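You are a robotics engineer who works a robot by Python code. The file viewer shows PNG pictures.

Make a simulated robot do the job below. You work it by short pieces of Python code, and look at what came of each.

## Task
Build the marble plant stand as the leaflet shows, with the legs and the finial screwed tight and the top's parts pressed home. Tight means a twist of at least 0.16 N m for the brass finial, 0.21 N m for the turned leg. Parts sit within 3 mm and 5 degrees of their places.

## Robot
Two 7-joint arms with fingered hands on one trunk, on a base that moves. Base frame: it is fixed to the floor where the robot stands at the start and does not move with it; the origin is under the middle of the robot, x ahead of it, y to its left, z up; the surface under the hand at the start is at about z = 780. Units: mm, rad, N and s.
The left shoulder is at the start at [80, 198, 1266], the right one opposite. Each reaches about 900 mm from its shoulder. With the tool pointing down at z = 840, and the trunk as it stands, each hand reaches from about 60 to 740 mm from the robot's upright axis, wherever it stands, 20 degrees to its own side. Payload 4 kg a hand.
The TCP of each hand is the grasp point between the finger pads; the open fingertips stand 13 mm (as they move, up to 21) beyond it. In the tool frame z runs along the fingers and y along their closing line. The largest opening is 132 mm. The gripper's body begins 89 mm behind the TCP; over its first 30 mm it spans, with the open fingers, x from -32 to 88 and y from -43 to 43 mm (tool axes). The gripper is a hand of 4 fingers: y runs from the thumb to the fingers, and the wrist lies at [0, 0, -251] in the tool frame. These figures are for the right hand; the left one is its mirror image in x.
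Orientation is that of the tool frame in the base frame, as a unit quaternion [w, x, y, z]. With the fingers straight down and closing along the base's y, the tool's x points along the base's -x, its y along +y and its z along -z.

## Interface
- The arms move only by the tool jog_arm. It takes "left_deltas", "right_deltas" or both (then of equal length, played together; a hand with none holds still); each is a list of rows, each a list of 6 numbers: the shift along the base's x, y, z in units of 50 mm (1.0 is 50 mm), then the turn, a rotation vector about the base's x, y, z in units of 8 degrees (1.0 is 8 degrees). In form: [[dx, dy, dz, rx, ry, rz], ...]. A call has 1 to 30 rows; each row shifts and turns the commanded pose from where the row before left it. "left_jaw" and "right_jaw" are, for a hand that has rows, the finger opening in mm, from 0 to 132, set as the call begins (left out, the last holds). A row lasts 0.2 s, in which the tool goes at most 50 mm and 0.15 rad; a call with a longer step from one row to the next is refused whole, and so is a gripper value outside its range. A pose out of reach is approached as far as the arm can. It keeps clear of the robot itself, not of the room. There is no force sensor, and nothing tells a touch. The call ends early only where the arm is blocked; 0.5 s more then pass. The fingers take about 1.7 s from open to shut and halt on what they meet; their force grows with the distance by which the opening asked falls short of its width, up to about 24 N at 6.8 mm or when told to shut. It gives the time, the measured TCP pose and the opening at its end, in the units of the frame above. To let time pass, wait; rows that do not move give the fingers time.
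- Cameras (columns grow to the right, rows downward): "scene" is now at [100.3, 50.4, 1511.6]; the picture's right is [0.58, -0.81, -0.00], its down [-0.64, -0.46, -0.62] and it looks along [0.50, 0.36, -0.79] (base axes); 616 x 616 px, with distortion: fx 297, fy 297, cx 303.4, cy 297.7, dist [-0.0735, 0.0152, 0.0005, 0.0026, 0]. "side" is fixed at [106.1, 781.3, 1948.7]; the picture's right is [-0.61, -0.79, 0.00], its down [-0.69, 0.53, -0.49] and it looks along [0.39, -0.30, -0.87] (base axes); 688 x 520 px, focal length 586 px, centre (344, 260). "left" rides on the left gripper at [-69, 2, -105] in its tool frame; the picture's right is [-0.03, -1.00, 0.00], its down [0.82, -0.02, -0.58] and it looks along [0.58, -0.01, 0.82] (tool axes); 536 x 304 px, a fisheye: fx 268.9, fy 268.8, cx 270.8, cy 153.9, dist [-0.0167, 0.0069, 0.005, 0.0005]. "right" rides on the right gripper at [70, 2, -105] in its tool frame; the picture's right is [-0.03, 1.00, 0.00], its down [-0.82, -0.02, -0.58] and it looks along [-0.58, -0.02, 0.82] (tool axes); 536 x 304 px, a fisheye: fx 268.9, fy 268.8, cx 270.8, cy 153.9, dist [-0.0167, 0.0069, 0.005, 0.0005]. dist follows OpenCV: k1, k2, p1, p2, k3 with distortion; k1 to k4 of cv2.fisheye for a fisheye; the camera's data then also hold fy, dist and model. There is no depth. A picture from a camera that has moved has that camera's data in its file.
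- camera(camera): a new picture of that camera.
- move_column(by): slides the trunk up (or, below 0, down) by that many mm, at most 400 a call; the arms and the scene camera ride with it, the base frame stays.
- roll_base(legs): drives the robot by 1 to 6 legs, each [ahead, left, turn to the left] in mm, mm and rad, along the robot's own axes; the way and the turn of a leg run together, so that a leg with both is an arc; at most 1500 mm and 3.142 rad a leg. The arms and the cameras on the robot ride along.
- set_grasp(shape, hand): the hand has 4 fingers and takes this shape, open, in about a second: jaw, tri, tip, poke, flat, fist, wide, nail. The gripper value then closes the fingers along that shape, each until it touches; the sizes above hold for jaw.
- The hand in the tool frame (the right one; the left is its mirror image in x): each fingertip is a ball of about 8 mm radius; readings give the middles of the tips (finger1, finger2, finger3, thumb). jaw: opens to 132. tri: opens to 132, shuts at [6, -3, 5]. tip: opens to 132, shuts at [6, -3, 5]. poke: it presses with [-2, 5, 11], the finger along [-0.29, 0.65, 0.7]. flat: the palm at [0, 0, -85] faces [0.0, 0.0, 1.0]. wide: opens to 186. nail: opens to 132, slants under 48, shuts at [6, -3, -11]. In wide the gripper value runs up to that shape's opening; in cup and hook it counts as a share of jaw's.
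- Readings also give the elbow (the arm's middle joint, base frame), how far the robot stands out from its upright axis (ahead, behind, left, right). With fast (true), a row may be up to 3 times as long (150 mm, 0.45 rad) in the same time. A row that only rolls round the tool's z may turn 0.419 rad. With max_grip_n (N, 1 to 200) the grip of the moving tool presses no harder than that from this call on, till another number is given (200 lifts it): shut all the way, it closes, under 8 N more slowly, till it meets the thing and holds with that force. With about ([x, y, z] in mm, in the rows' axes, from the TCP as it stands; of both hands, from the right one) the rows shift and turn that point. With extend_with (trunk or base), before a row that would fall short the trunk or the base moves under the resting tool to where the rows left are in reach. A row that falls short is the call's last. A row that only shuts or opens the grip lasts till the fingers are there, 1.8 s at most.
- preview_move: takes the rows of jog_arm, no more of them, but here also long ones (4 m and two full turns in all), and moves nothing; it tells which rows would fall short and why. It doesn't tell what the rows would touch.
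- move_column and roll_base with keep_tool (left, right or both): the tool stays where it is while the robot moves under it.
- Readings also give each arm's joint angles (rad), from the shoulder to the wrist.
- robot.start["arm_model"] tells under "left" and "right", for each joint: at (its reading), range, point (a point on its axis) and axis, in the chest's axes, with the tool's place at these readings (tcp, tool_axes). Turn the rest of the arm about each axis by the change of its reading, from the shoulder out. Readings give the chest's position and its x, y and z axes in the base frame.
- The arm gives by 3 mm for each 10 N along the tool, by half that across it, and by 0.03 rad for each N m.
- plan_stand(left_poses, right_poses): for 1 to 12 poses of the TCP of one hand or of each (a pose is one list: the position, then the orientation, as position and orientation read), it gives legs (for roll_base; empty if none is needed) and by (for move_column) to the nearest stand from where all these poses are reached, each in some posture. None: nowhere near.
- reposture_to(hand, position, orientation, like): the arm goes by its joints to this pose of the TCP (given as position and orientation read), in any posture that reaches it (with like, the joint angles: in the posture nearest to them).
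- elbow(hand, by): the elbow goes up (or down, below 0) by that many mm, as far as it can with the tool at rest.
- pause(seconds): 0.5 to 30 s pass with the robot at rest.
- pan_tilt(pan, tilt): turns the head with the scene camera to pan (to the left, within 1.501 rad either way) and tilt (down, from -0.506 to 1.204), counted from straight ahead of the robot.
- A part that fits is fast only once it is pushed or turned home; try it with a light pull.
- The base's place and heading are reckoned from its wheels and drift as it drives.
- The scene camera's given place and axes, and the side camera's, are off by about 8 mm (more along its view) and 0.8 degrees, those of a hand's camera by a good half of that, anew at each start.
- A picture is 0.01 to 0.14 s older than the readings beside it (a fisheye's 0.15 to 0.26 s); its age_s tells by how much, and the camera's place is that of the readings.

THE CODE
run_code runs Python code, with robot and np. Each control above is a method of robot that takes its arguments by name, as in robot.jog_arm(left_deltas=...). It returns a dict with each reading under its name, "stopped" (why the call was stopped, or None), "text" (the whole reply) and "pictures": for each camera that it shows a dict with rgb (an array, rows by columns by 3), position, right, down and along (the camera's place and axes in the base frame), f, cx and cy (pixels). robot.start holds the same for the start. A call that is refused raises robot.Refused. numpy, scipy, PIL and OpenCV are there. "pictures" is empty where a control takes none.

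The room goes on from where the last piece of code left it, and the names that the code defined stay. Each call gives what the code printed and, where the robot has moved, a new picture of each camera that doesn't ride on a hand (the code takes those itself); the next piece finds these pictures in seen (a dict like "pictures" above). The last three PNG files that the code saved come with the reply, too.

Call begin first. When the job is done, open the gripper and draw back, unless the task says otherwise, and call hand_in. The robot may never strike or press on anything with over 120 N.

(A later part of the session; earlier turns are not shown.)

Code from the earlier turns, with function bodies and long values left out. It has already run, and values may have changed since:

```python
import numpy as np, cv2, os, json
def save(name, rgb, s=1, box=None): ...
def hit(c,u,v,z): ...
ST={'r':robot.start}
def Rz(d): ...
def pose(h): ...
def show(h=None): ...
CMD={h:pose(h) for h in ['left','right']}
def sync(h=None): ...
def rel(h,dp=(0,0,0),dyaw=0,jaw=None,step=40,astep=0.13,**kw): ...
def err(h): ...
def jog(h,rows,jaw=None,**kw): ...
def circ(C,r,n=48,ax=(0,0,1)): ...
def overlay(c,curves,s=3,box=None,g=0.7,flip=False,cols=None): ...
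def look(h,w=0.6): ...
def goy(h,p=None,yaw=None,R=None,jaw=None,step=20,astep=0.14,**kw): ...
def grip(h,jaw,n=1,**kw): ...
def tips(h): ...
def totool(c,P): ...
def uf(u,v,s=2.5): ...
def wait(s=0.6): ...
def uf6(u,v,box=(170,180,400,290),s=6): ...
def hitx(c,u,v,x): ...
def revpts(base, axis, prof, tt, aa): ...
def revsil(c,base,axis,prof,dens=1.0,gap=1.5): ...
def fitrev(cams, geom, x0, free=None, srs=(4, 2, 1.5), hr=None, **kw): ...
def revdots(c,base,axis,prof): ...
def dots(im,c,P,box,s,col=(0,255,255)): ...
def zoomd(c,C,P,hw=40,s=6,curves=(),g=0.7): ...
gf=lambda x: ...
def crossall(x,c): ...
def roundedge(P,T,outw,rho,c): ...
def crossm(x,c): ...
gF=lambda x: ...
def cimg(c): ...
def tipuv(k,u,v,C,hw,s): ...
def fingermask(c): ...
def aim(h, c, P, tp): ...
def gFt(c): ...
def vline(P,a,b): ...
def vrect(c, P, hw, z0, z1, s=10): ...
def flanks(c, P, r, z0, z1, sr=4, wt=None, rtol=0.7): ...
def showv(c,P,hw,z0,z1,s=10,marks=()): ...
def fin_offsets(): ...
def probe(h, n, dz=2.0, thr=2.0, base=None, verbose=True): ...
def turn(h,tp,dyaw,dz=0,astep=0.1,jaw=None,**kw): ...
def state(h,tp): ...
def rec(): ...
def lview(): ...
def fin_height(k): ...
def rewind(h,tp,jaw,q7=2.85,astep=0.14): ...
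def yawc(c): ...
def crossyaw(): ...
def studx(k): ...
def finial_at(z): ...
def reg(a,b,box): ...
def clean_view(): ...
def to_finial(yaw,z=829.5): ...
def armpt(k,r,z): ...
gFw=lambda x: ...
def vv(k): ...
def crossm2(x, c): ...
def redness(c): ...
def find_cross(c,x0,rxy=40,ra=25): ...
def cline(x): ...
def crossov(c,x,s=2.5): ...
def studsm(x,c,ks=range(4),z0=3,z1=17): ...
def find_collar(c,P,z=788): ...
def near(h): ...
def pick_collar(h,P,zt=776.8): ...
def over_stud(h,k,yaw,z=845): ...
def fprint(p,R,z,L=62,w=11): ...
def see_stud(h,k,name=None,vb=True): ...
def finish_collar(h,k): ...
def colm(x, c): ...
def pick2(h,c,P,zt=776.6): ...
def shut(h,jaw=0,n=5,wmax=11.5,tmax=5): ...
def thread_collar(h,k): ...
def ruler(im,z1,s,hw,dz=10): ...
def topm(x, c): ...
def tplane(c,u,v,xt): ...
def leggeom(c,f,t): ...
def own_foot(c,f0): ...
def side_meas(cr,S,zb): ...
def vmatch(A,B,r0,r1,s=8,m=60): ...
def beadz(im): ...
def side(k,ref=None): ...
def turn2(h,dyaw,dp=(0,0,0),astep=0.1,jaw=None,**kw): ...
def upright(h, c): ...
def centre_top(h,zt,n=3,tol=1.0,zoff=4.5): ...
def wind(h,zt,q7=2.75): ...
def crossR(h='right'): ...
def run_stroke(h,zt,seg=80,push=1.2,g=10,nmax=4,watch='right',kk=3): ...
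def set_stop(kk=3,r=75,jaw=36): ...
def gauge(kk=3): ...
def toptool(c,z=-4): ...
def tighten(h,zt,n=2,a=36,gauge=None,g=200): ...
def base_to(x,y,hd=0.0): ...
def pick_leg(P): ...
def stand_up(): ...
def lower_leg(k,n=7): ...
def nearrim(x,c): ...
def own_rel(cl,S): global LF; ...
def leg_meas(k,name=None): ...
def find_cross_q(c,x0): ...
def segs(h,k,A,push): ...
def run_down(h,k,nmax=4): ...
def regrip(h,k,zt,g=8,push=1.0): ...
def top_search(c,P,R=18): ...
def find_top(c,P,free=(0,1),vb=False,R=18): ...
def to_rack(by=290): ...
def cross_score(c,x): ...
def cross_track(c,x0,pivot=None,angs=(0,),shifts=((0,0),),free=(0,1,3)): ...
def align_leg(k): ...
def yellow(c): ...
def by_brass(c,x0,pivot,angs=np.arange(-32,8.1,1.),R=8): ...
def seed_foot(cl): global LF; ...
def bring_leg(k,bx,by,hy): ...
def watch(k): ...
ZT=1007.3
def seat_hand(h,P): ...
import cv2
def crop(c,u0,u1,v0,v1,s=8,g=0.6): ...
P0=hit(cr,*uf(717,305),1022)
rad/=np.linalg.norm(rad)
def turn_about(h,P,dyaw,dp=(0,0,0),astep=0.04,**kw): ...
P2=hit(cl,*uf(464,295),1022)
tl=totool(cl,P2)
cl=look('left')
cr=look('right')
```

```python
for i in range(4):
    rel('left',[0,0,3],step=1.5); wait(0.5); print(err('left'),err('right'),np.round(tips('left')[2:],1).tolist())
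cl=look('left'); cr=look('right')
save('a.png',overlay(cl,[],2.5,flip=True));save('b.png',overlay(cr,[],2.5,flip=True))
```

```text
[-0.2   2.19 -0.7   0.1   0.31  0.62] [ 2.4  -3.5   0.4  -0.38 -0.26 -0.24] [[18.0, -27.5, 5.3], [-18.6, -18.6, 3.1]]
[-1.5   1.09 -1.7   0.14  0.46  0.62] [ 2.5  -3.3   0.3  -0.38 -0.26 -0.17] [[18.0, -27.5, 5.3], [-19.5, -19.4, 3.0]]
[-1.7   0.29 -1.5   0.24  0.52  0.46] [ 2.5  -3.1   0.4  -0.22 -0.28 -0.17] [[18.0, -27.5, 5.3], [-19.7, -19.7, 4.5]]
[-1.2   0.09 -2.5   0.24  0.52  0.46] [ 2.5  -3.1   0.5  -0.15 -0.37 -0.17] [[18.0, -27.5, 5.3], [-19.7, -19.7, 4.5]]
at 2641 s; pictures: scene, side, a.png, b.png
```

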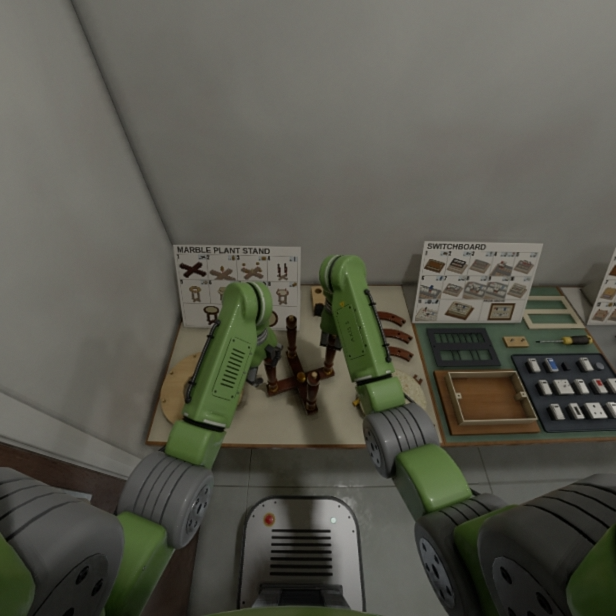

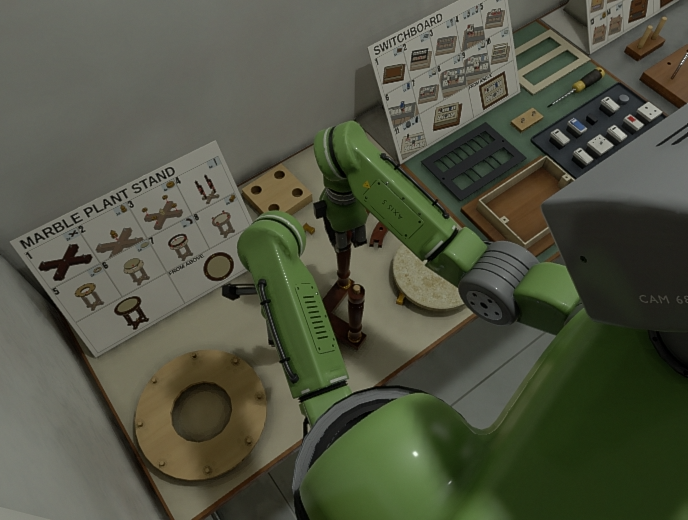

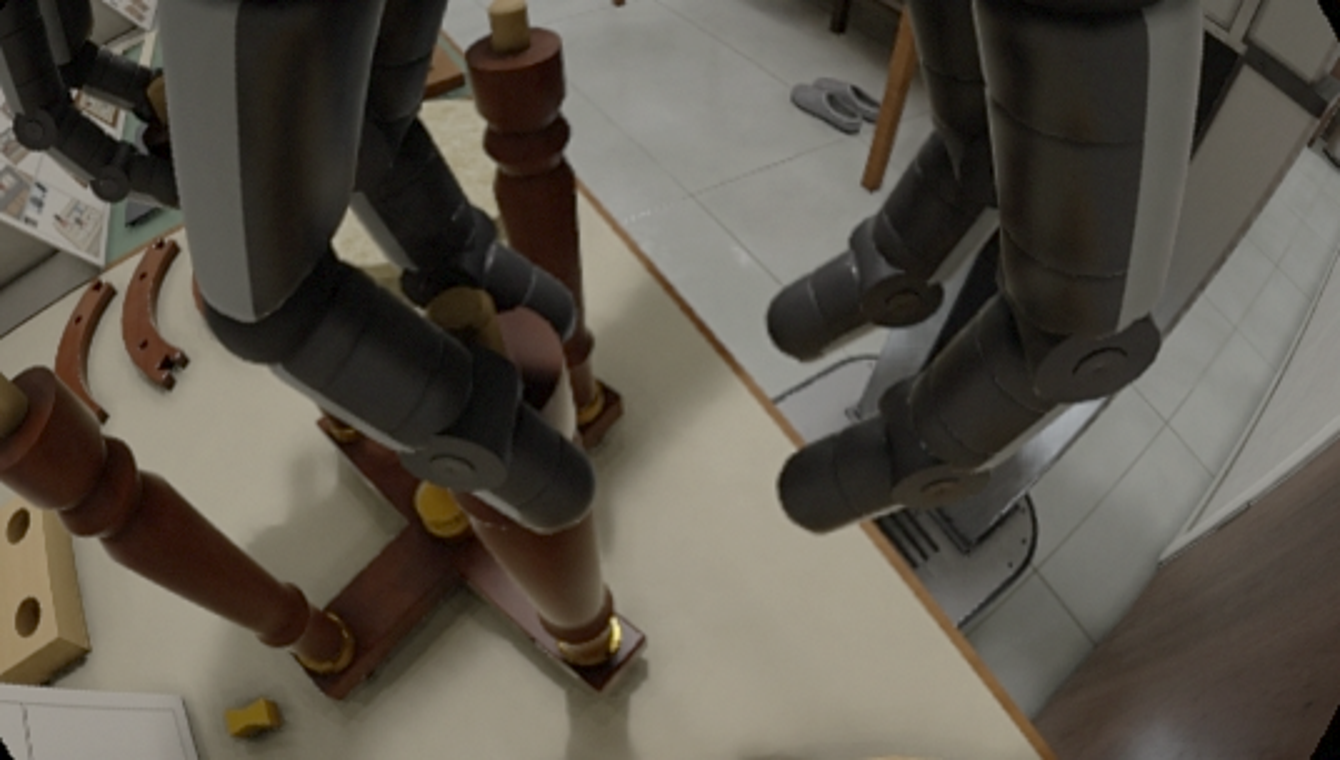

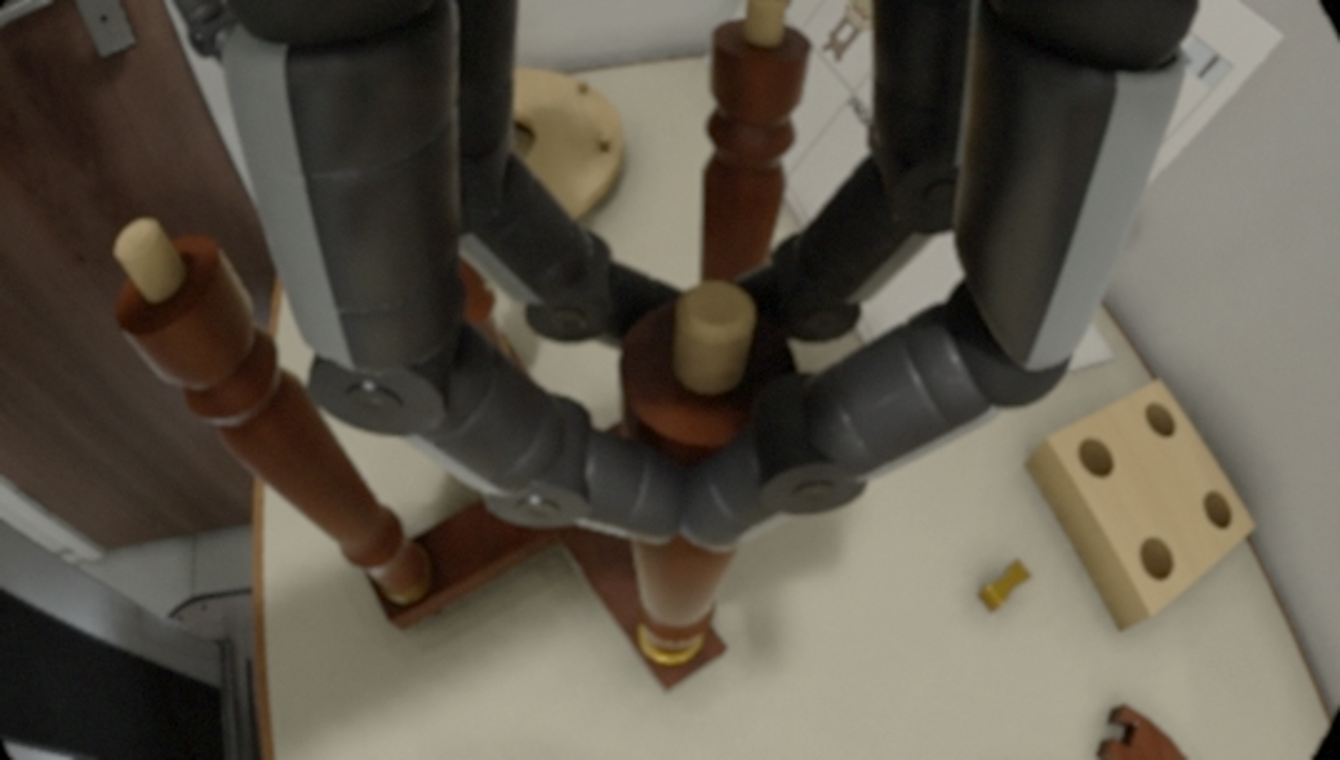

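```python
u=CMD['left'][1][:,1].copy(); print(u)
for i in range(4):
    rel('left',[u[0]*3,u[1]*3,-0.3],step=1.5); wait(0.5); print(err('left'),err('right'),np.round(tips('left')[2:],1).tolist())
cl=look('left'); cr=look('right')
save('a.png',overlay(cl,[],2.5,flip=True));save('b.png',overlay(cr,[],2.5,flip=True))
```

```text
[-0.83  0.56  0.  ]
[-0.32  1.5  -2.6   0.19  0.62  0.36] [ 1.6  -3.4   0.2   0.03 -0.23 -0.17] [[18.2, -28.3, 5.0], [-19.8, -21.2, 4.5]]
[-0.13  1.22 -2.2   0.24  0.52  0.26] [ 1.3  -2.9   0.1   0.1  -0.32 -0.08] [[18.1, -28.7, 4.2], [-20.1, -22.2, 3.8]]
[-1.15 -0.97 -1.3   0.2   0.36  0.21] [ 1.1  -2.9  -0.1  -0.2  -0.12 -0.01] [[18.1, -28.1, 4.9], [-20.1, -24.1, 4.9]]
[ 0.93  0.15 -1.3  -0.01  0.26  0.21] [ 2.2  -1.7  -0.2  -0.04 -0.14 -0.01] [[18.1, -28.1, 4.9], [-19.3, -26.0, 5.4]]
at 2648 s; pictures: scene, side, a.png, b.png
```

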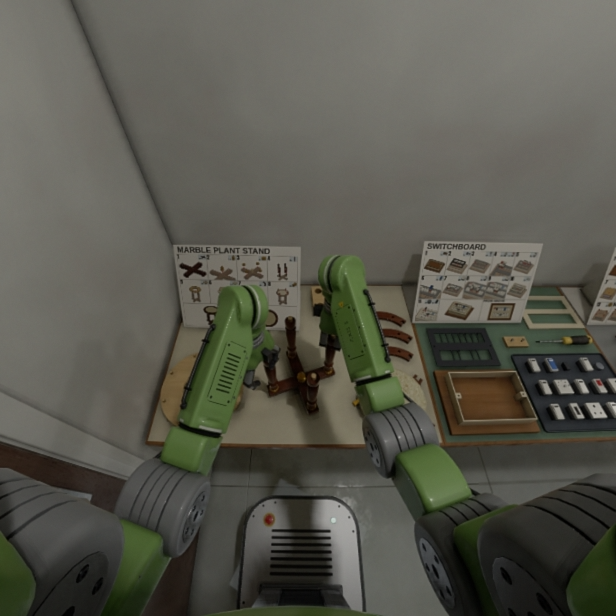

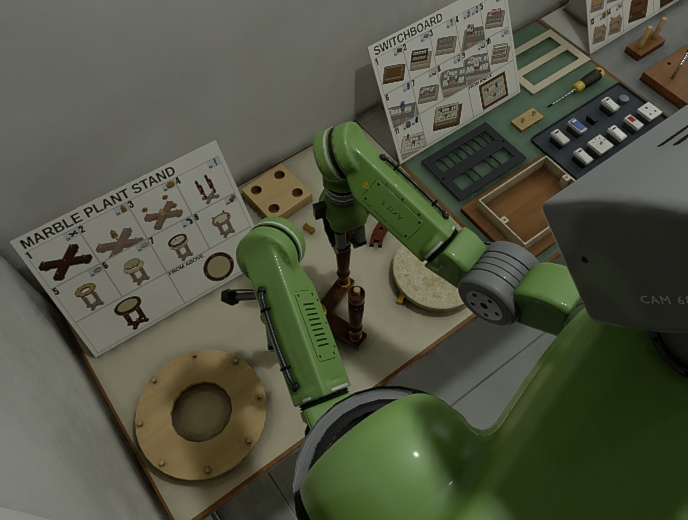

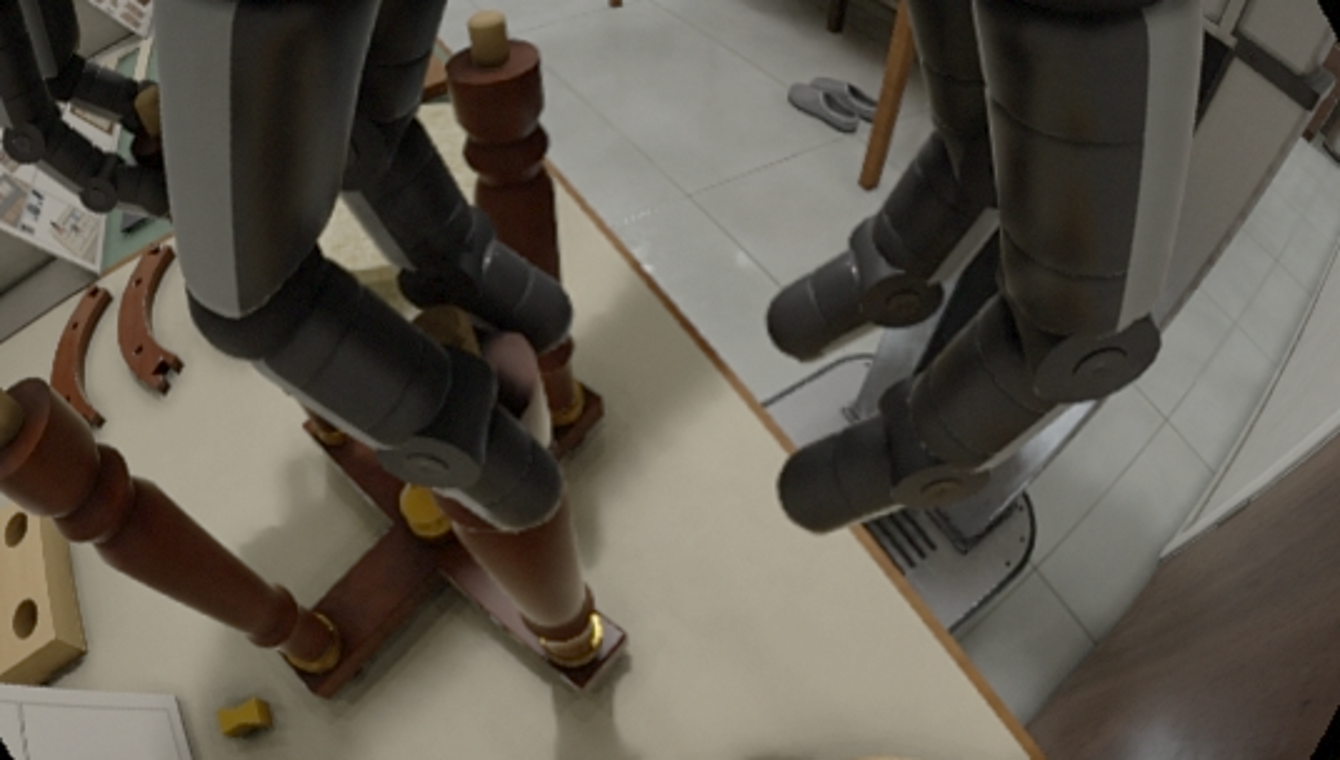

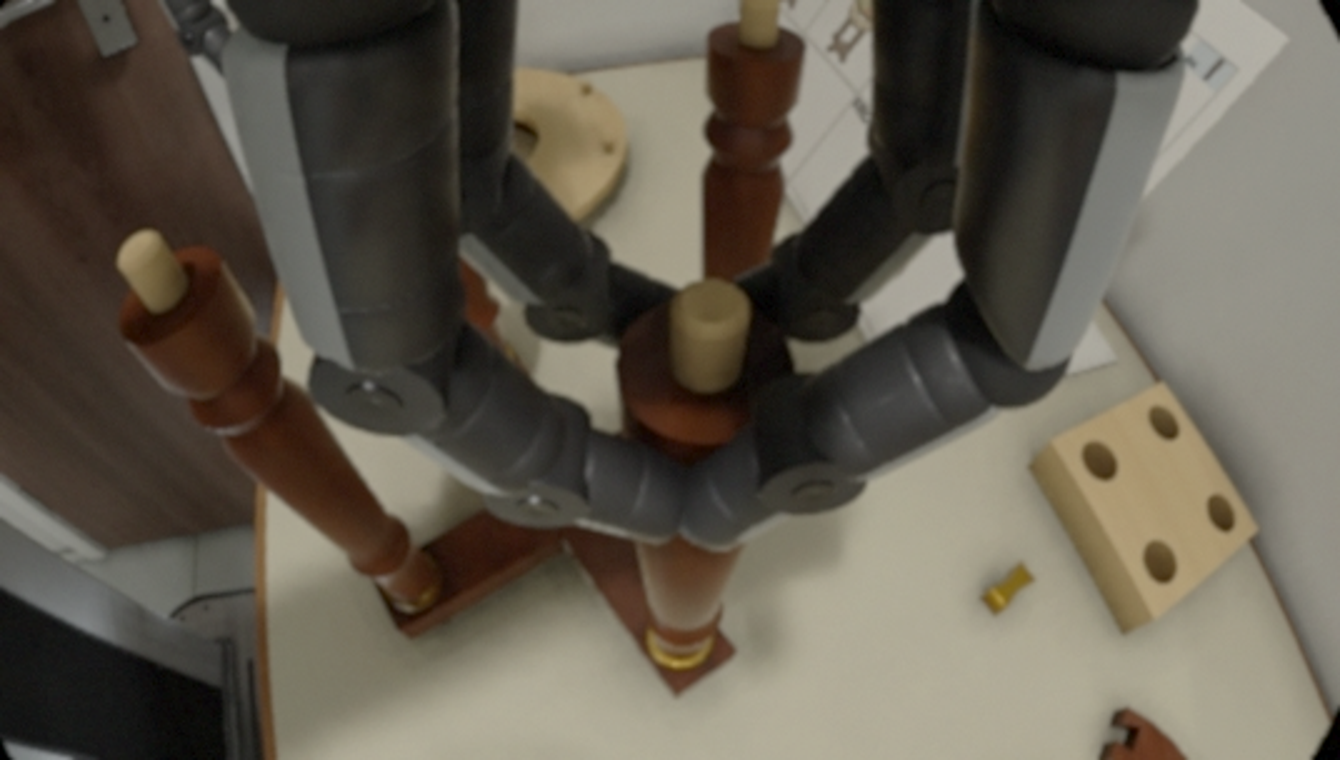

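```python
rel('left',[u[0]*3,u[1]*3,1],step=1.5); wait(0.3); print(err('left'),err('right'),np.round(tips('left')[2:],1).tolist())
for i in range(3):
    rel('left',[u[0]*0.5,u[1]*0.5,4],step=2); wait(0.3); print(err('left'),err('right'),np.round(tips('left')[2:],1).tolist())
cl=look('left'); cr=look('right')
save('a.png',overlay(cl,[],2.5,flip=True));save('b.png',overlay(cr,[],2.5,flip=True))
```

```text
[ 0.91 -0.44  0.5   0.05  0.15  0.21] [ 1.9  -2.    0.1  -0.04 -0.14  0.08] [[17.6, -26.5, 5.4], [-19.5, -27.1, 5.5]]
[-0.07  1.08 -0.4   0.05  0.15  0.21] [ 1.2  -1.7   0.2  -0.11 -0.05 -0.01] [[18.0, -28.5, 5.5], [-18.7, -28.3, 5.0]]
[-1.56 -1.5   0.6   0.05  0.15  0.11] [ 1.4  -1.6   0.   -0.11 -0.05 -0.08] [[18.0, -28.5, 5.5], [-17.8, -28.1, 4.8]]
[-1.24 -0.78 -0.4   0.05  0.15  0.11] [ 1.4  -1.6  -0.1  -0.11 -0.05 -0.08] [[18.0, -28.5, 5.5], [-17.8, -28.1, 4.8]]
at 2655 s; pictures: scene, side, a.png, b.png
```

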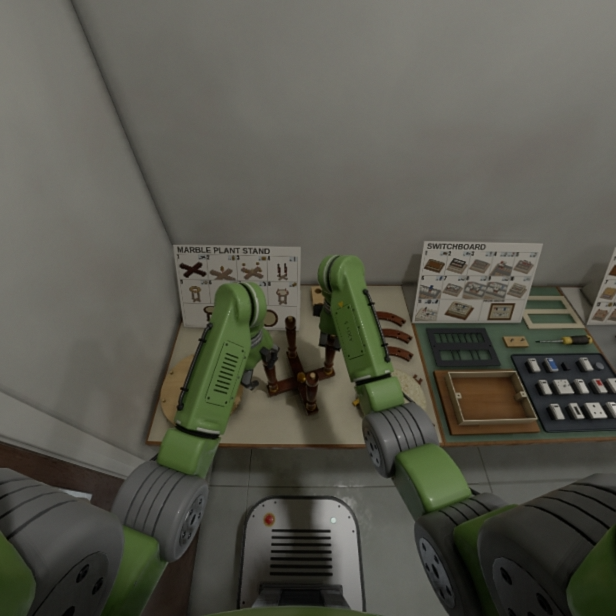

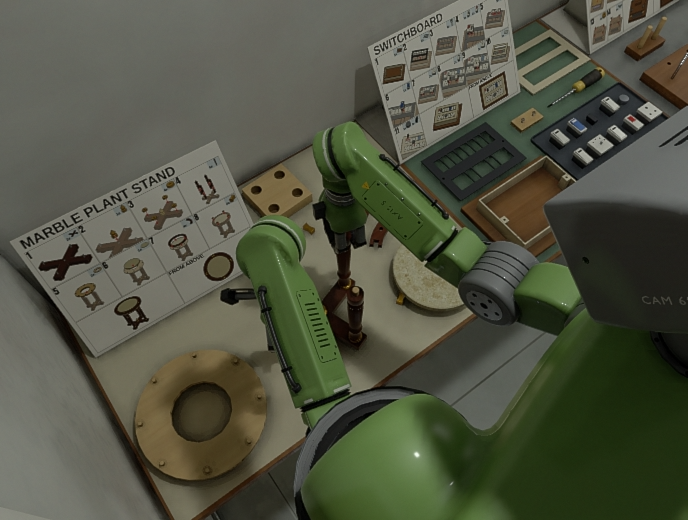

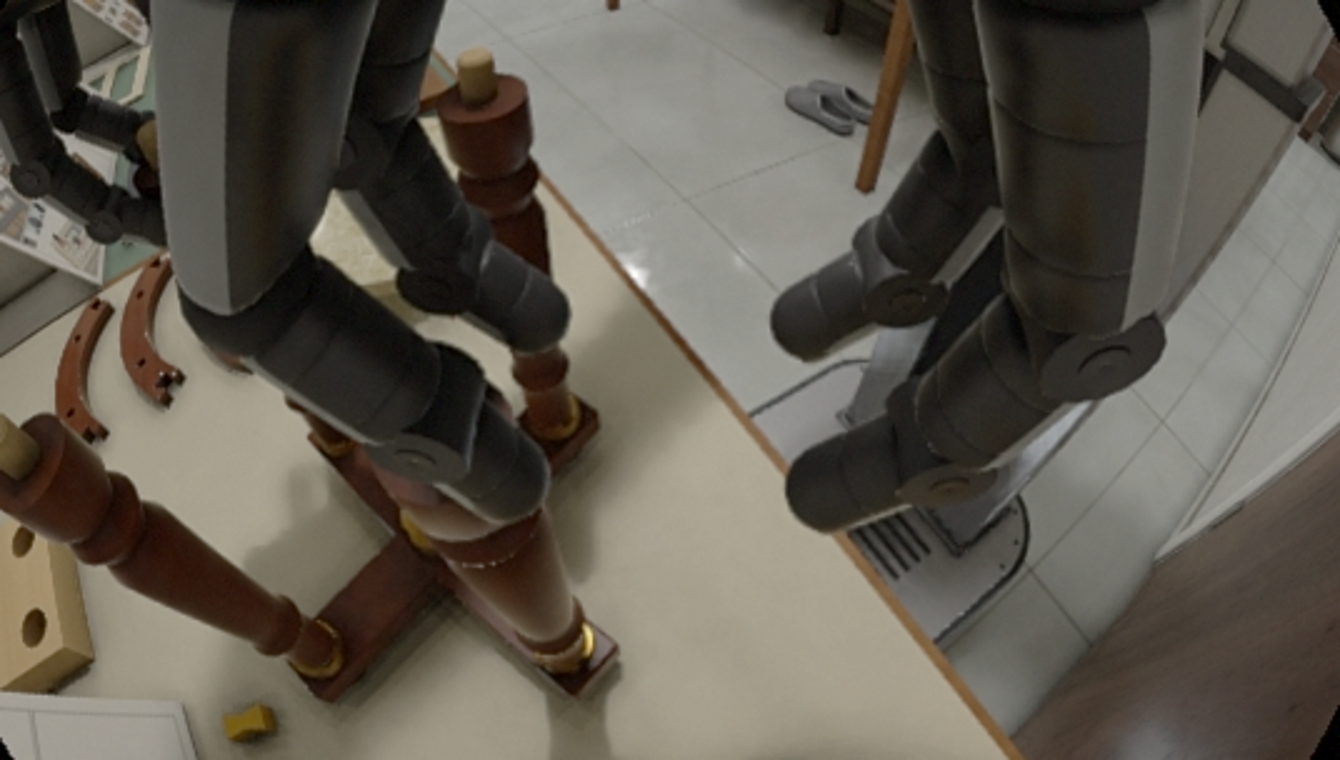

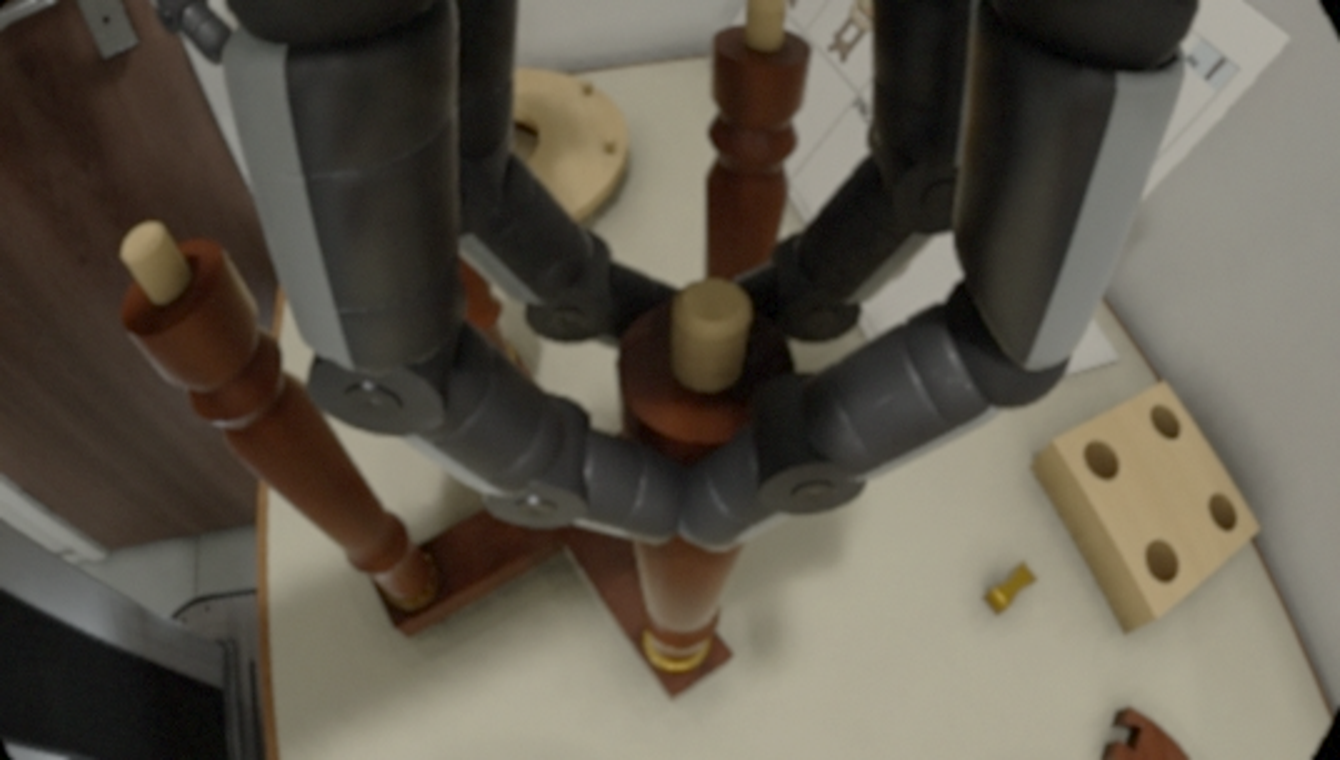

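```python
h='left'
rel(h,[0,0,1052-pose(h)[0][2]],step=5); sync(h)
goy(h,[503,612,1052],32,step=8,astep=0.08); wait(0.5); print('free lag',err(h))
cl=look(h); P2=find_top(cl,[503,612,ZT],vb=True); print(P2)
save('a.png',overlay(cl,[circ(P2,15)],2.5,flip=True)); show()
```

```text
free lag [ 1.2   0.2  -2.    0.03 -0.11  0.16]
search [ 511.74  609.08 1007.3 ] score 1.49 fit [ 509.91  609.46 1007.3 ]
[ 509.91  609.46 1007.3 ]
left [ 504.1  612.2 1050. ] yaw 32.2 z [0.002, 0.001, -1.0] w 40.8 jaw q [-0.28, -0.44, 1.56, 0.8, 2.17, 2.48, -1.7]
right [566.1 444.3 998.9] yaw 75.9 z [-0.002, -0.001, -1.0] w 4.0 jaw q [-0.26, 0.06, 0.81, 1.08, 2.14, 2.52, -0.5]
base [44.5, 522.4, -0.001] chest [44.2, 524.4, 1423.7] t 2659.8 out [586.0, 275.0, 283.0, 282.0]
at 2660 s; pictures: scene, side, a.png
```

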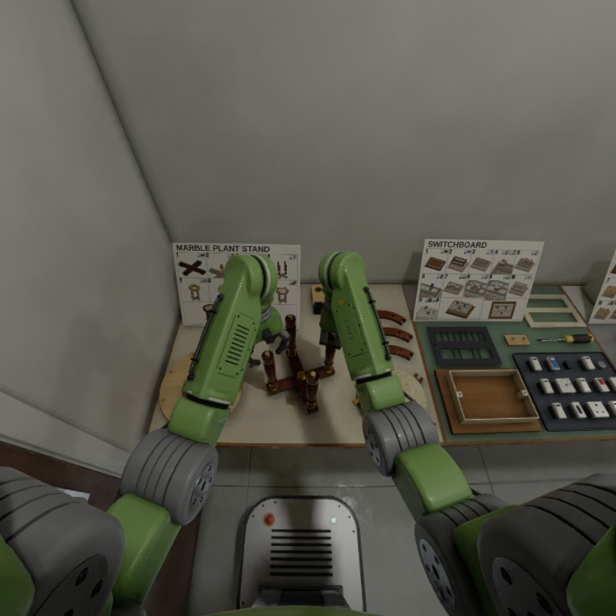

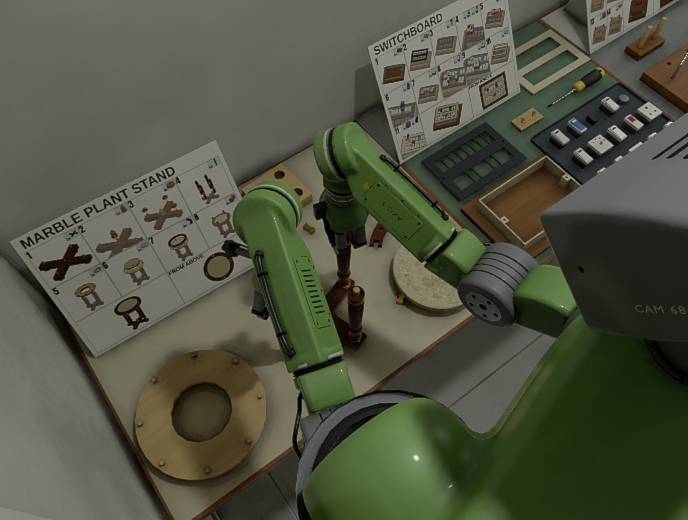

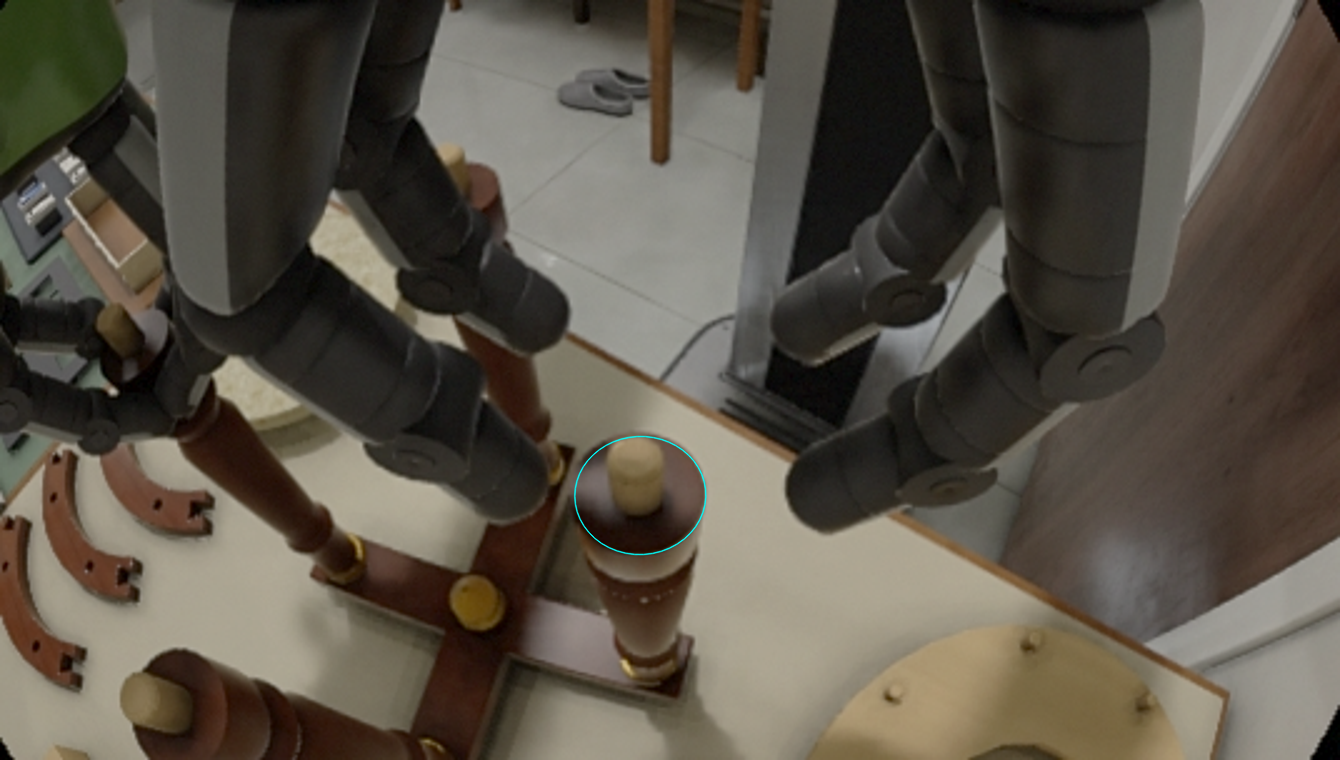

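```python
cl,P2=seat_hand('left',P2); print(err('left'),err('right'))
save('a.png',overlay(cl,[circ(P2,15)],2.5,flip=True)); show()
```

```text
left top [ 508.2   607.09 1007.3 ] tool [ 0.19 -0.23 -4.51]
[ 0.71  1.29  1.17  0.03 -0.11  0.16] [ 1.5  -2.7  -1.9   0.12 -0.16  0.08]
left [ 508.5  607.8 1003.3] yaw 32.2 z [0.002, 0.001, -1.0] w 40.8 jaw q [-0.29, -0.38, 1.38, 0.85, 2.27, 2.34, -1.59]
right [566.1 444.3 998.8] yaw 76.0 z [-0.001, 0.002, -1.0] w 4.0 jaw q [-0.26, 0.06, 0.81, 1.08, 2.14, 2.52, -0.5]
base [44.5, 522.4, -0.001] chest [44.3, 524.5, 1423.7] t 2664.8 out [586.0, 275.0, 283.0, 281.0]
at 2665 s; pictures: scene, side, a.png
```

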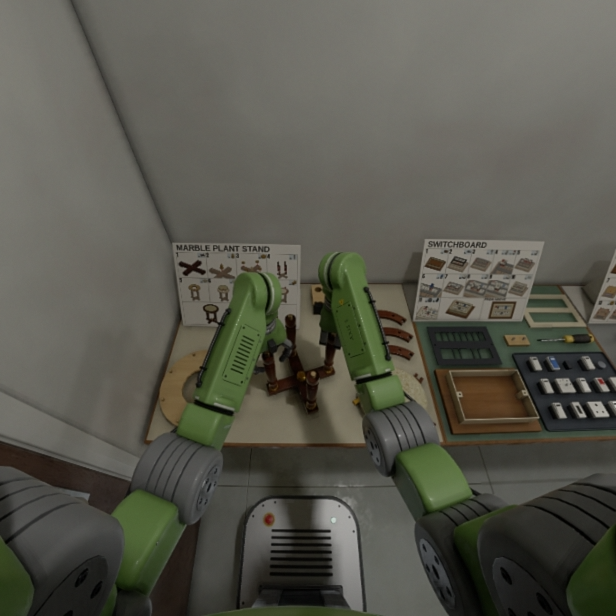

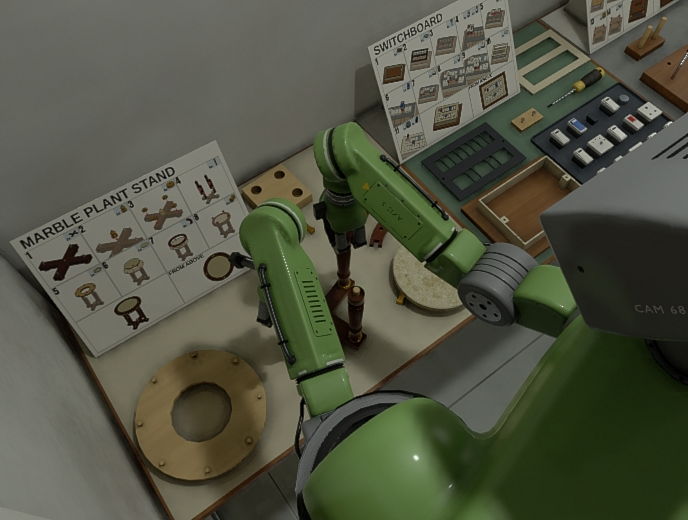

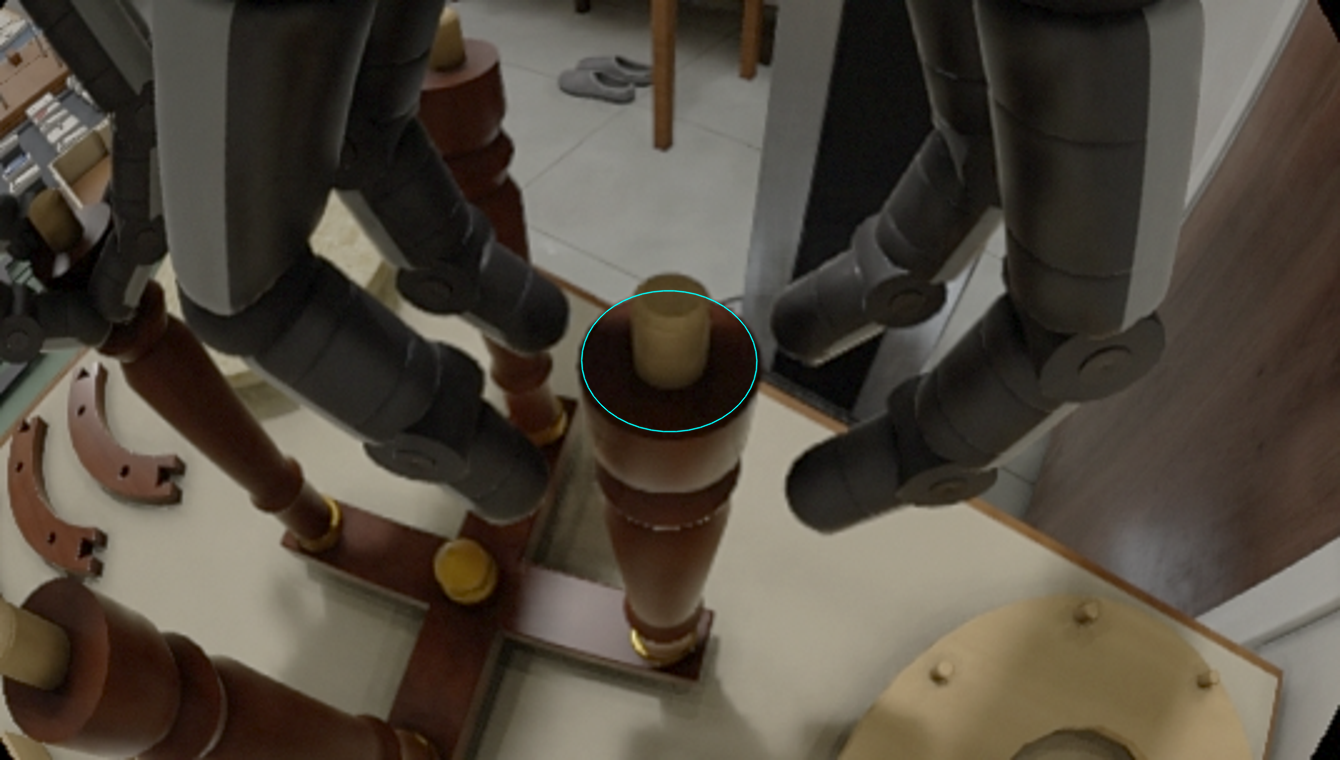

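```python
def tenon_px(c,u0=671,v0=320):
    im=c['rgb'][::-1,::-1].astype(float); u,v=int(u0/2.5),int(v0/2.5)
    s=im[v-22:v+22,u-34:u+34]; r,g,b=s[...,0],s[...,1],s[...,2]
    m=((g-b)>0.22*g+3)&(g>0.68*r)&(g>30)
    m=cv2.morphologyEx(m.astype(np.uint8),cv2.MORPH_OPEN,np.ones((5,5),np.uint8))
    n,l,st,ce=cv2.connectedComponentsWithStats(m)
    if n<2: return None
    k=1+np.argmax(st[1:,4]); return np.round((ce[k]+[u-34,v-22])*2.5).tolist()+[int(st[k,4])]
h='left'
print('open',tenon_px(cl))
grip(h,0,max_grip_n=10); wait(1.5); grip(h,0,max_grip_n=20); wait(1.0)
cl=look(h); print('closed',ST['r']['left_width'],np.round(tips(h),1).tolist(),tenon_px(cl),err(h))
for i in range(3):
    turn2(h,-6,astep=0.035); cl=look(h)
    print(i,'err',err(h),err('right'),np.round(tips(h),1).tolist(),tenon_px(cl))
save('a.png',overlay(cl,[],2.5,flip=True))
```

```text
open [669.0, 316.0, 832]
closed 6.9 [[-18.2, 12.1, 3.7], [17.7, 5.7, 3.7], [18.1, -5.4, 4.8], [-20.0, -10.5, 3.2]] [667.0, 319.0, 290] [-1.09  1.69 -1.73  0.22  0.06  0.05]
0 err [-0.79  1.69 -2.03  0.06  0.25  0.13] [ 1.4  -2.4  -2.1   0.05 -0.07  0.08] [[-17.6, 11.2, 4.3], [18.3, 5.1, 4.4], [18.1, -5.4, 4.8], [-19.8, -6.9, 3.3]] [679.0, 307.0, 500]
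1 err [-1.19  1.99 -2.23  0.19  0.27  0.73] [ 1.3  -2.3  -2.1   0.05 -0.07  0.08] [[-17.6, 11.2, 4.3], [17.8, 4.0, 4.1], [18.1, -5.4, 4.8], [-20.1, -6.8, 2.5]] [679.0, 311.0, 220]
2 err [ 0.41  2.09 -1.33  0.19  0.37  0.7 ] [ 0.9  -1.9  -1.    0.05 -0.07  0.08] [[-17.6, 11.2, 4.3], [18.2, 2.7, 4.8], [17.9, -6.2, 5.1], [-21.2, -3.6, 2.2]] [679.0, 291.0, 514]
at 2675 s; pictures: scene, side, a.png
```

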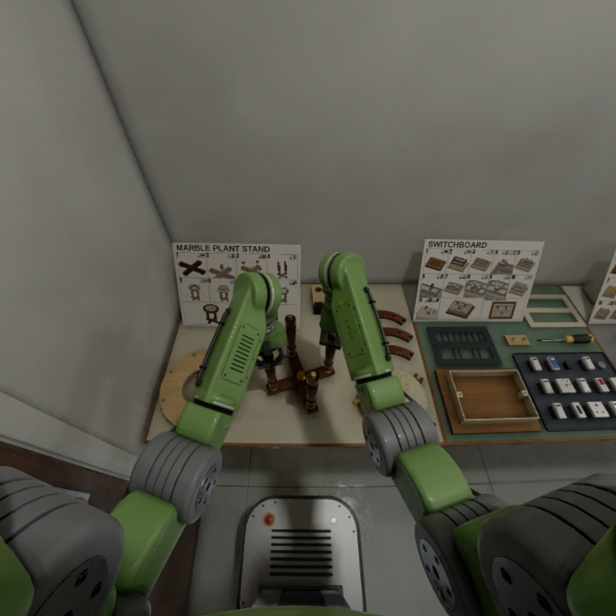

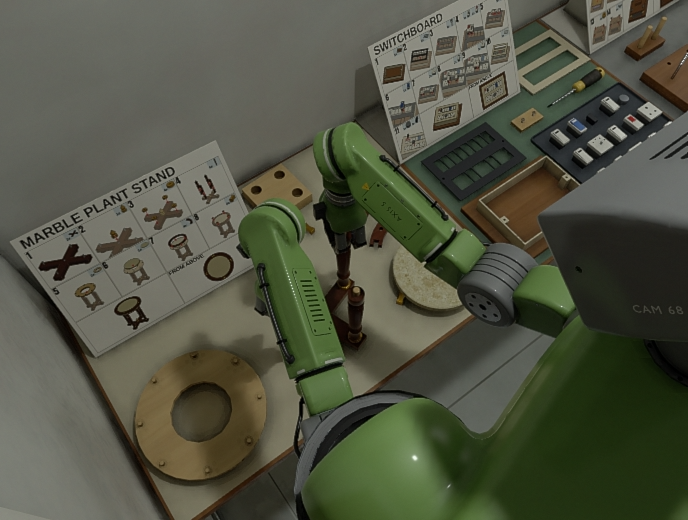

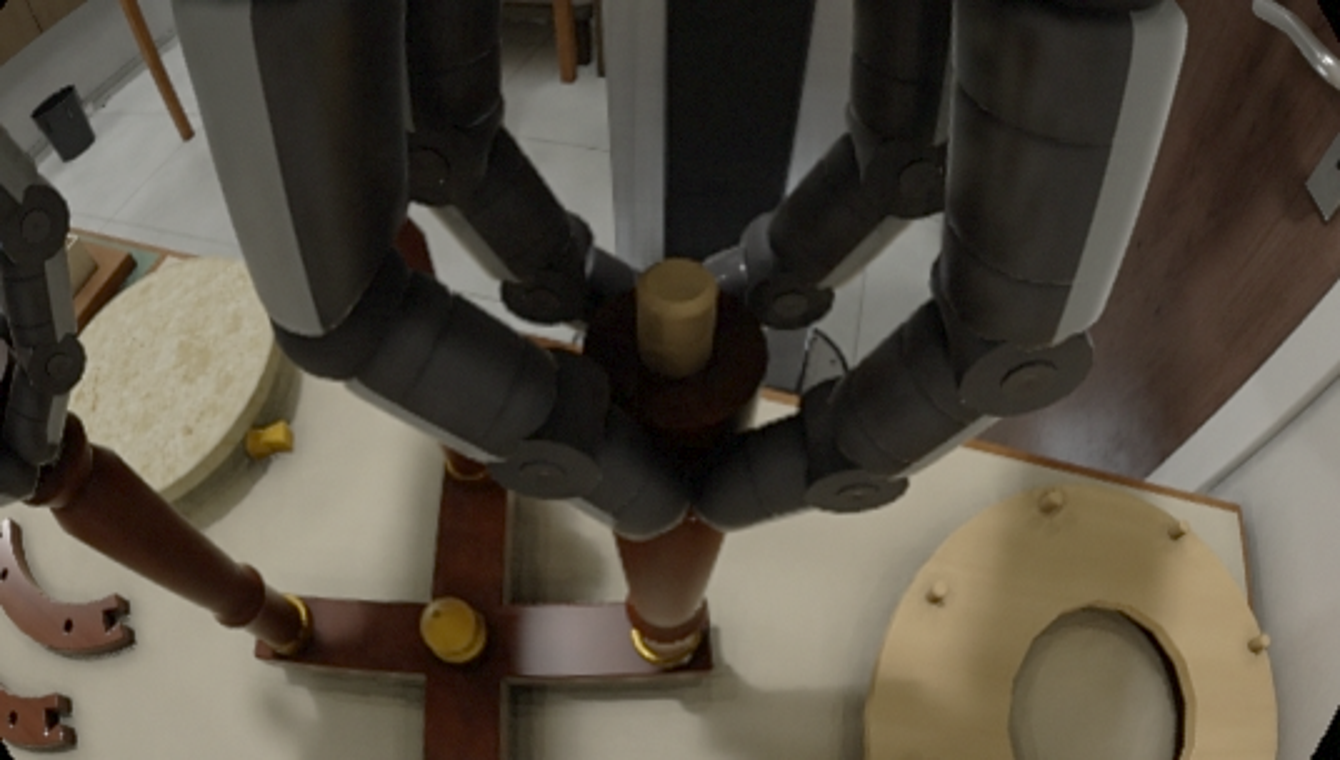

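```python
for i in range(2):
    turn2('left',-6,astep=0.035); cl=look('left')
    print(i,'err',err('left'),err('right'),np.round(tips('left'),1).tolist(),tenon_px(cl))
for i in range(4):
    turn2('right',-6,astep=0.035); cr=look('right')
    print(i,'err',err('right'),err('left'),np.round(tips('right'),1).tolist(),tenon_px(cr,700,330))
cl=look('left')
save('a.png',overlay(cl,[],2.5,flip=True));save('b.png',overlay(cr,[],2.5,flip=True))
```

```text
0 err [-0.49  2.59 -1.83  0.21  0.24  0.72] [ 0.9  -2.   -1.    0.05 -0.07  0.08] [[-17.6, 11.2, 4.3], [17.5, 2.6, 3.6], [17.8, -6.7, 5.9], [-21.0, -2.8, 1.2]] [676.0, 290.0, 553]
1 err [ 1.01  4.49 -1.63  0.23  0.    0.41] [ 0.9  -2.1  -1.    0.05 -0.07 -0.08] [[-17.6, 11.2, 4.3], [18.0, -0.2, 2.7], [17.9, -9.3, 7.4], [-21.1, -1.0, -0.4]] [670.0, 293.0, 558]
0 err [-0.3  -1.1  -1.2   0.04 -0.07  0.26] [ 0.81  4.09 -1.63  0.23  0.    0.29] [[18.1, 6.3, 2.9], [-17.7, 3.4, 2.6], [-17.4, -7.6, 2.9], [19.6, -3.7, 3.4]] [718.0, 326.0, 922]
1 err [-0.2  -0.9  -1.4  -0.21 -0.35  0.57] [ 1.21  4.19 -1.63  0.11  0.    0.29] [[18.1, 6.3, 2.9], [-18.2, 4.0, 2.5], [-18.0, -5.4, 3.3], [19.6, -3.7, 3.4]] [720.0, 326.0, 951]
2 err [-0.6  -1.   -1.6   0.05  0.09  0.72] [ 1.41  4.09 -1.63  0.11  0.    0.29] [[17.8, 5.2, 3.3], [-18.2, 4.0, 2.5], [-17.7, -5.1, 2.7], [19.7, -5.2, 4.3]] [721.0, 320.0, 821]
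3 err [-0.1   0.3  -2.1  -0.11 -0.12  0.36] [ 0.81  1.79 -1.73  0.11  0.    0.29] [[17.8, 5.2, 3.3], [-17.8, 5.3, 2.7], [-17.7, -5.1, 2.7], [19.7, -5.2, 4.3]] [733.0, 316.0, 669]
at 2685 s; pictures: scene, side, a.png, b.png
```

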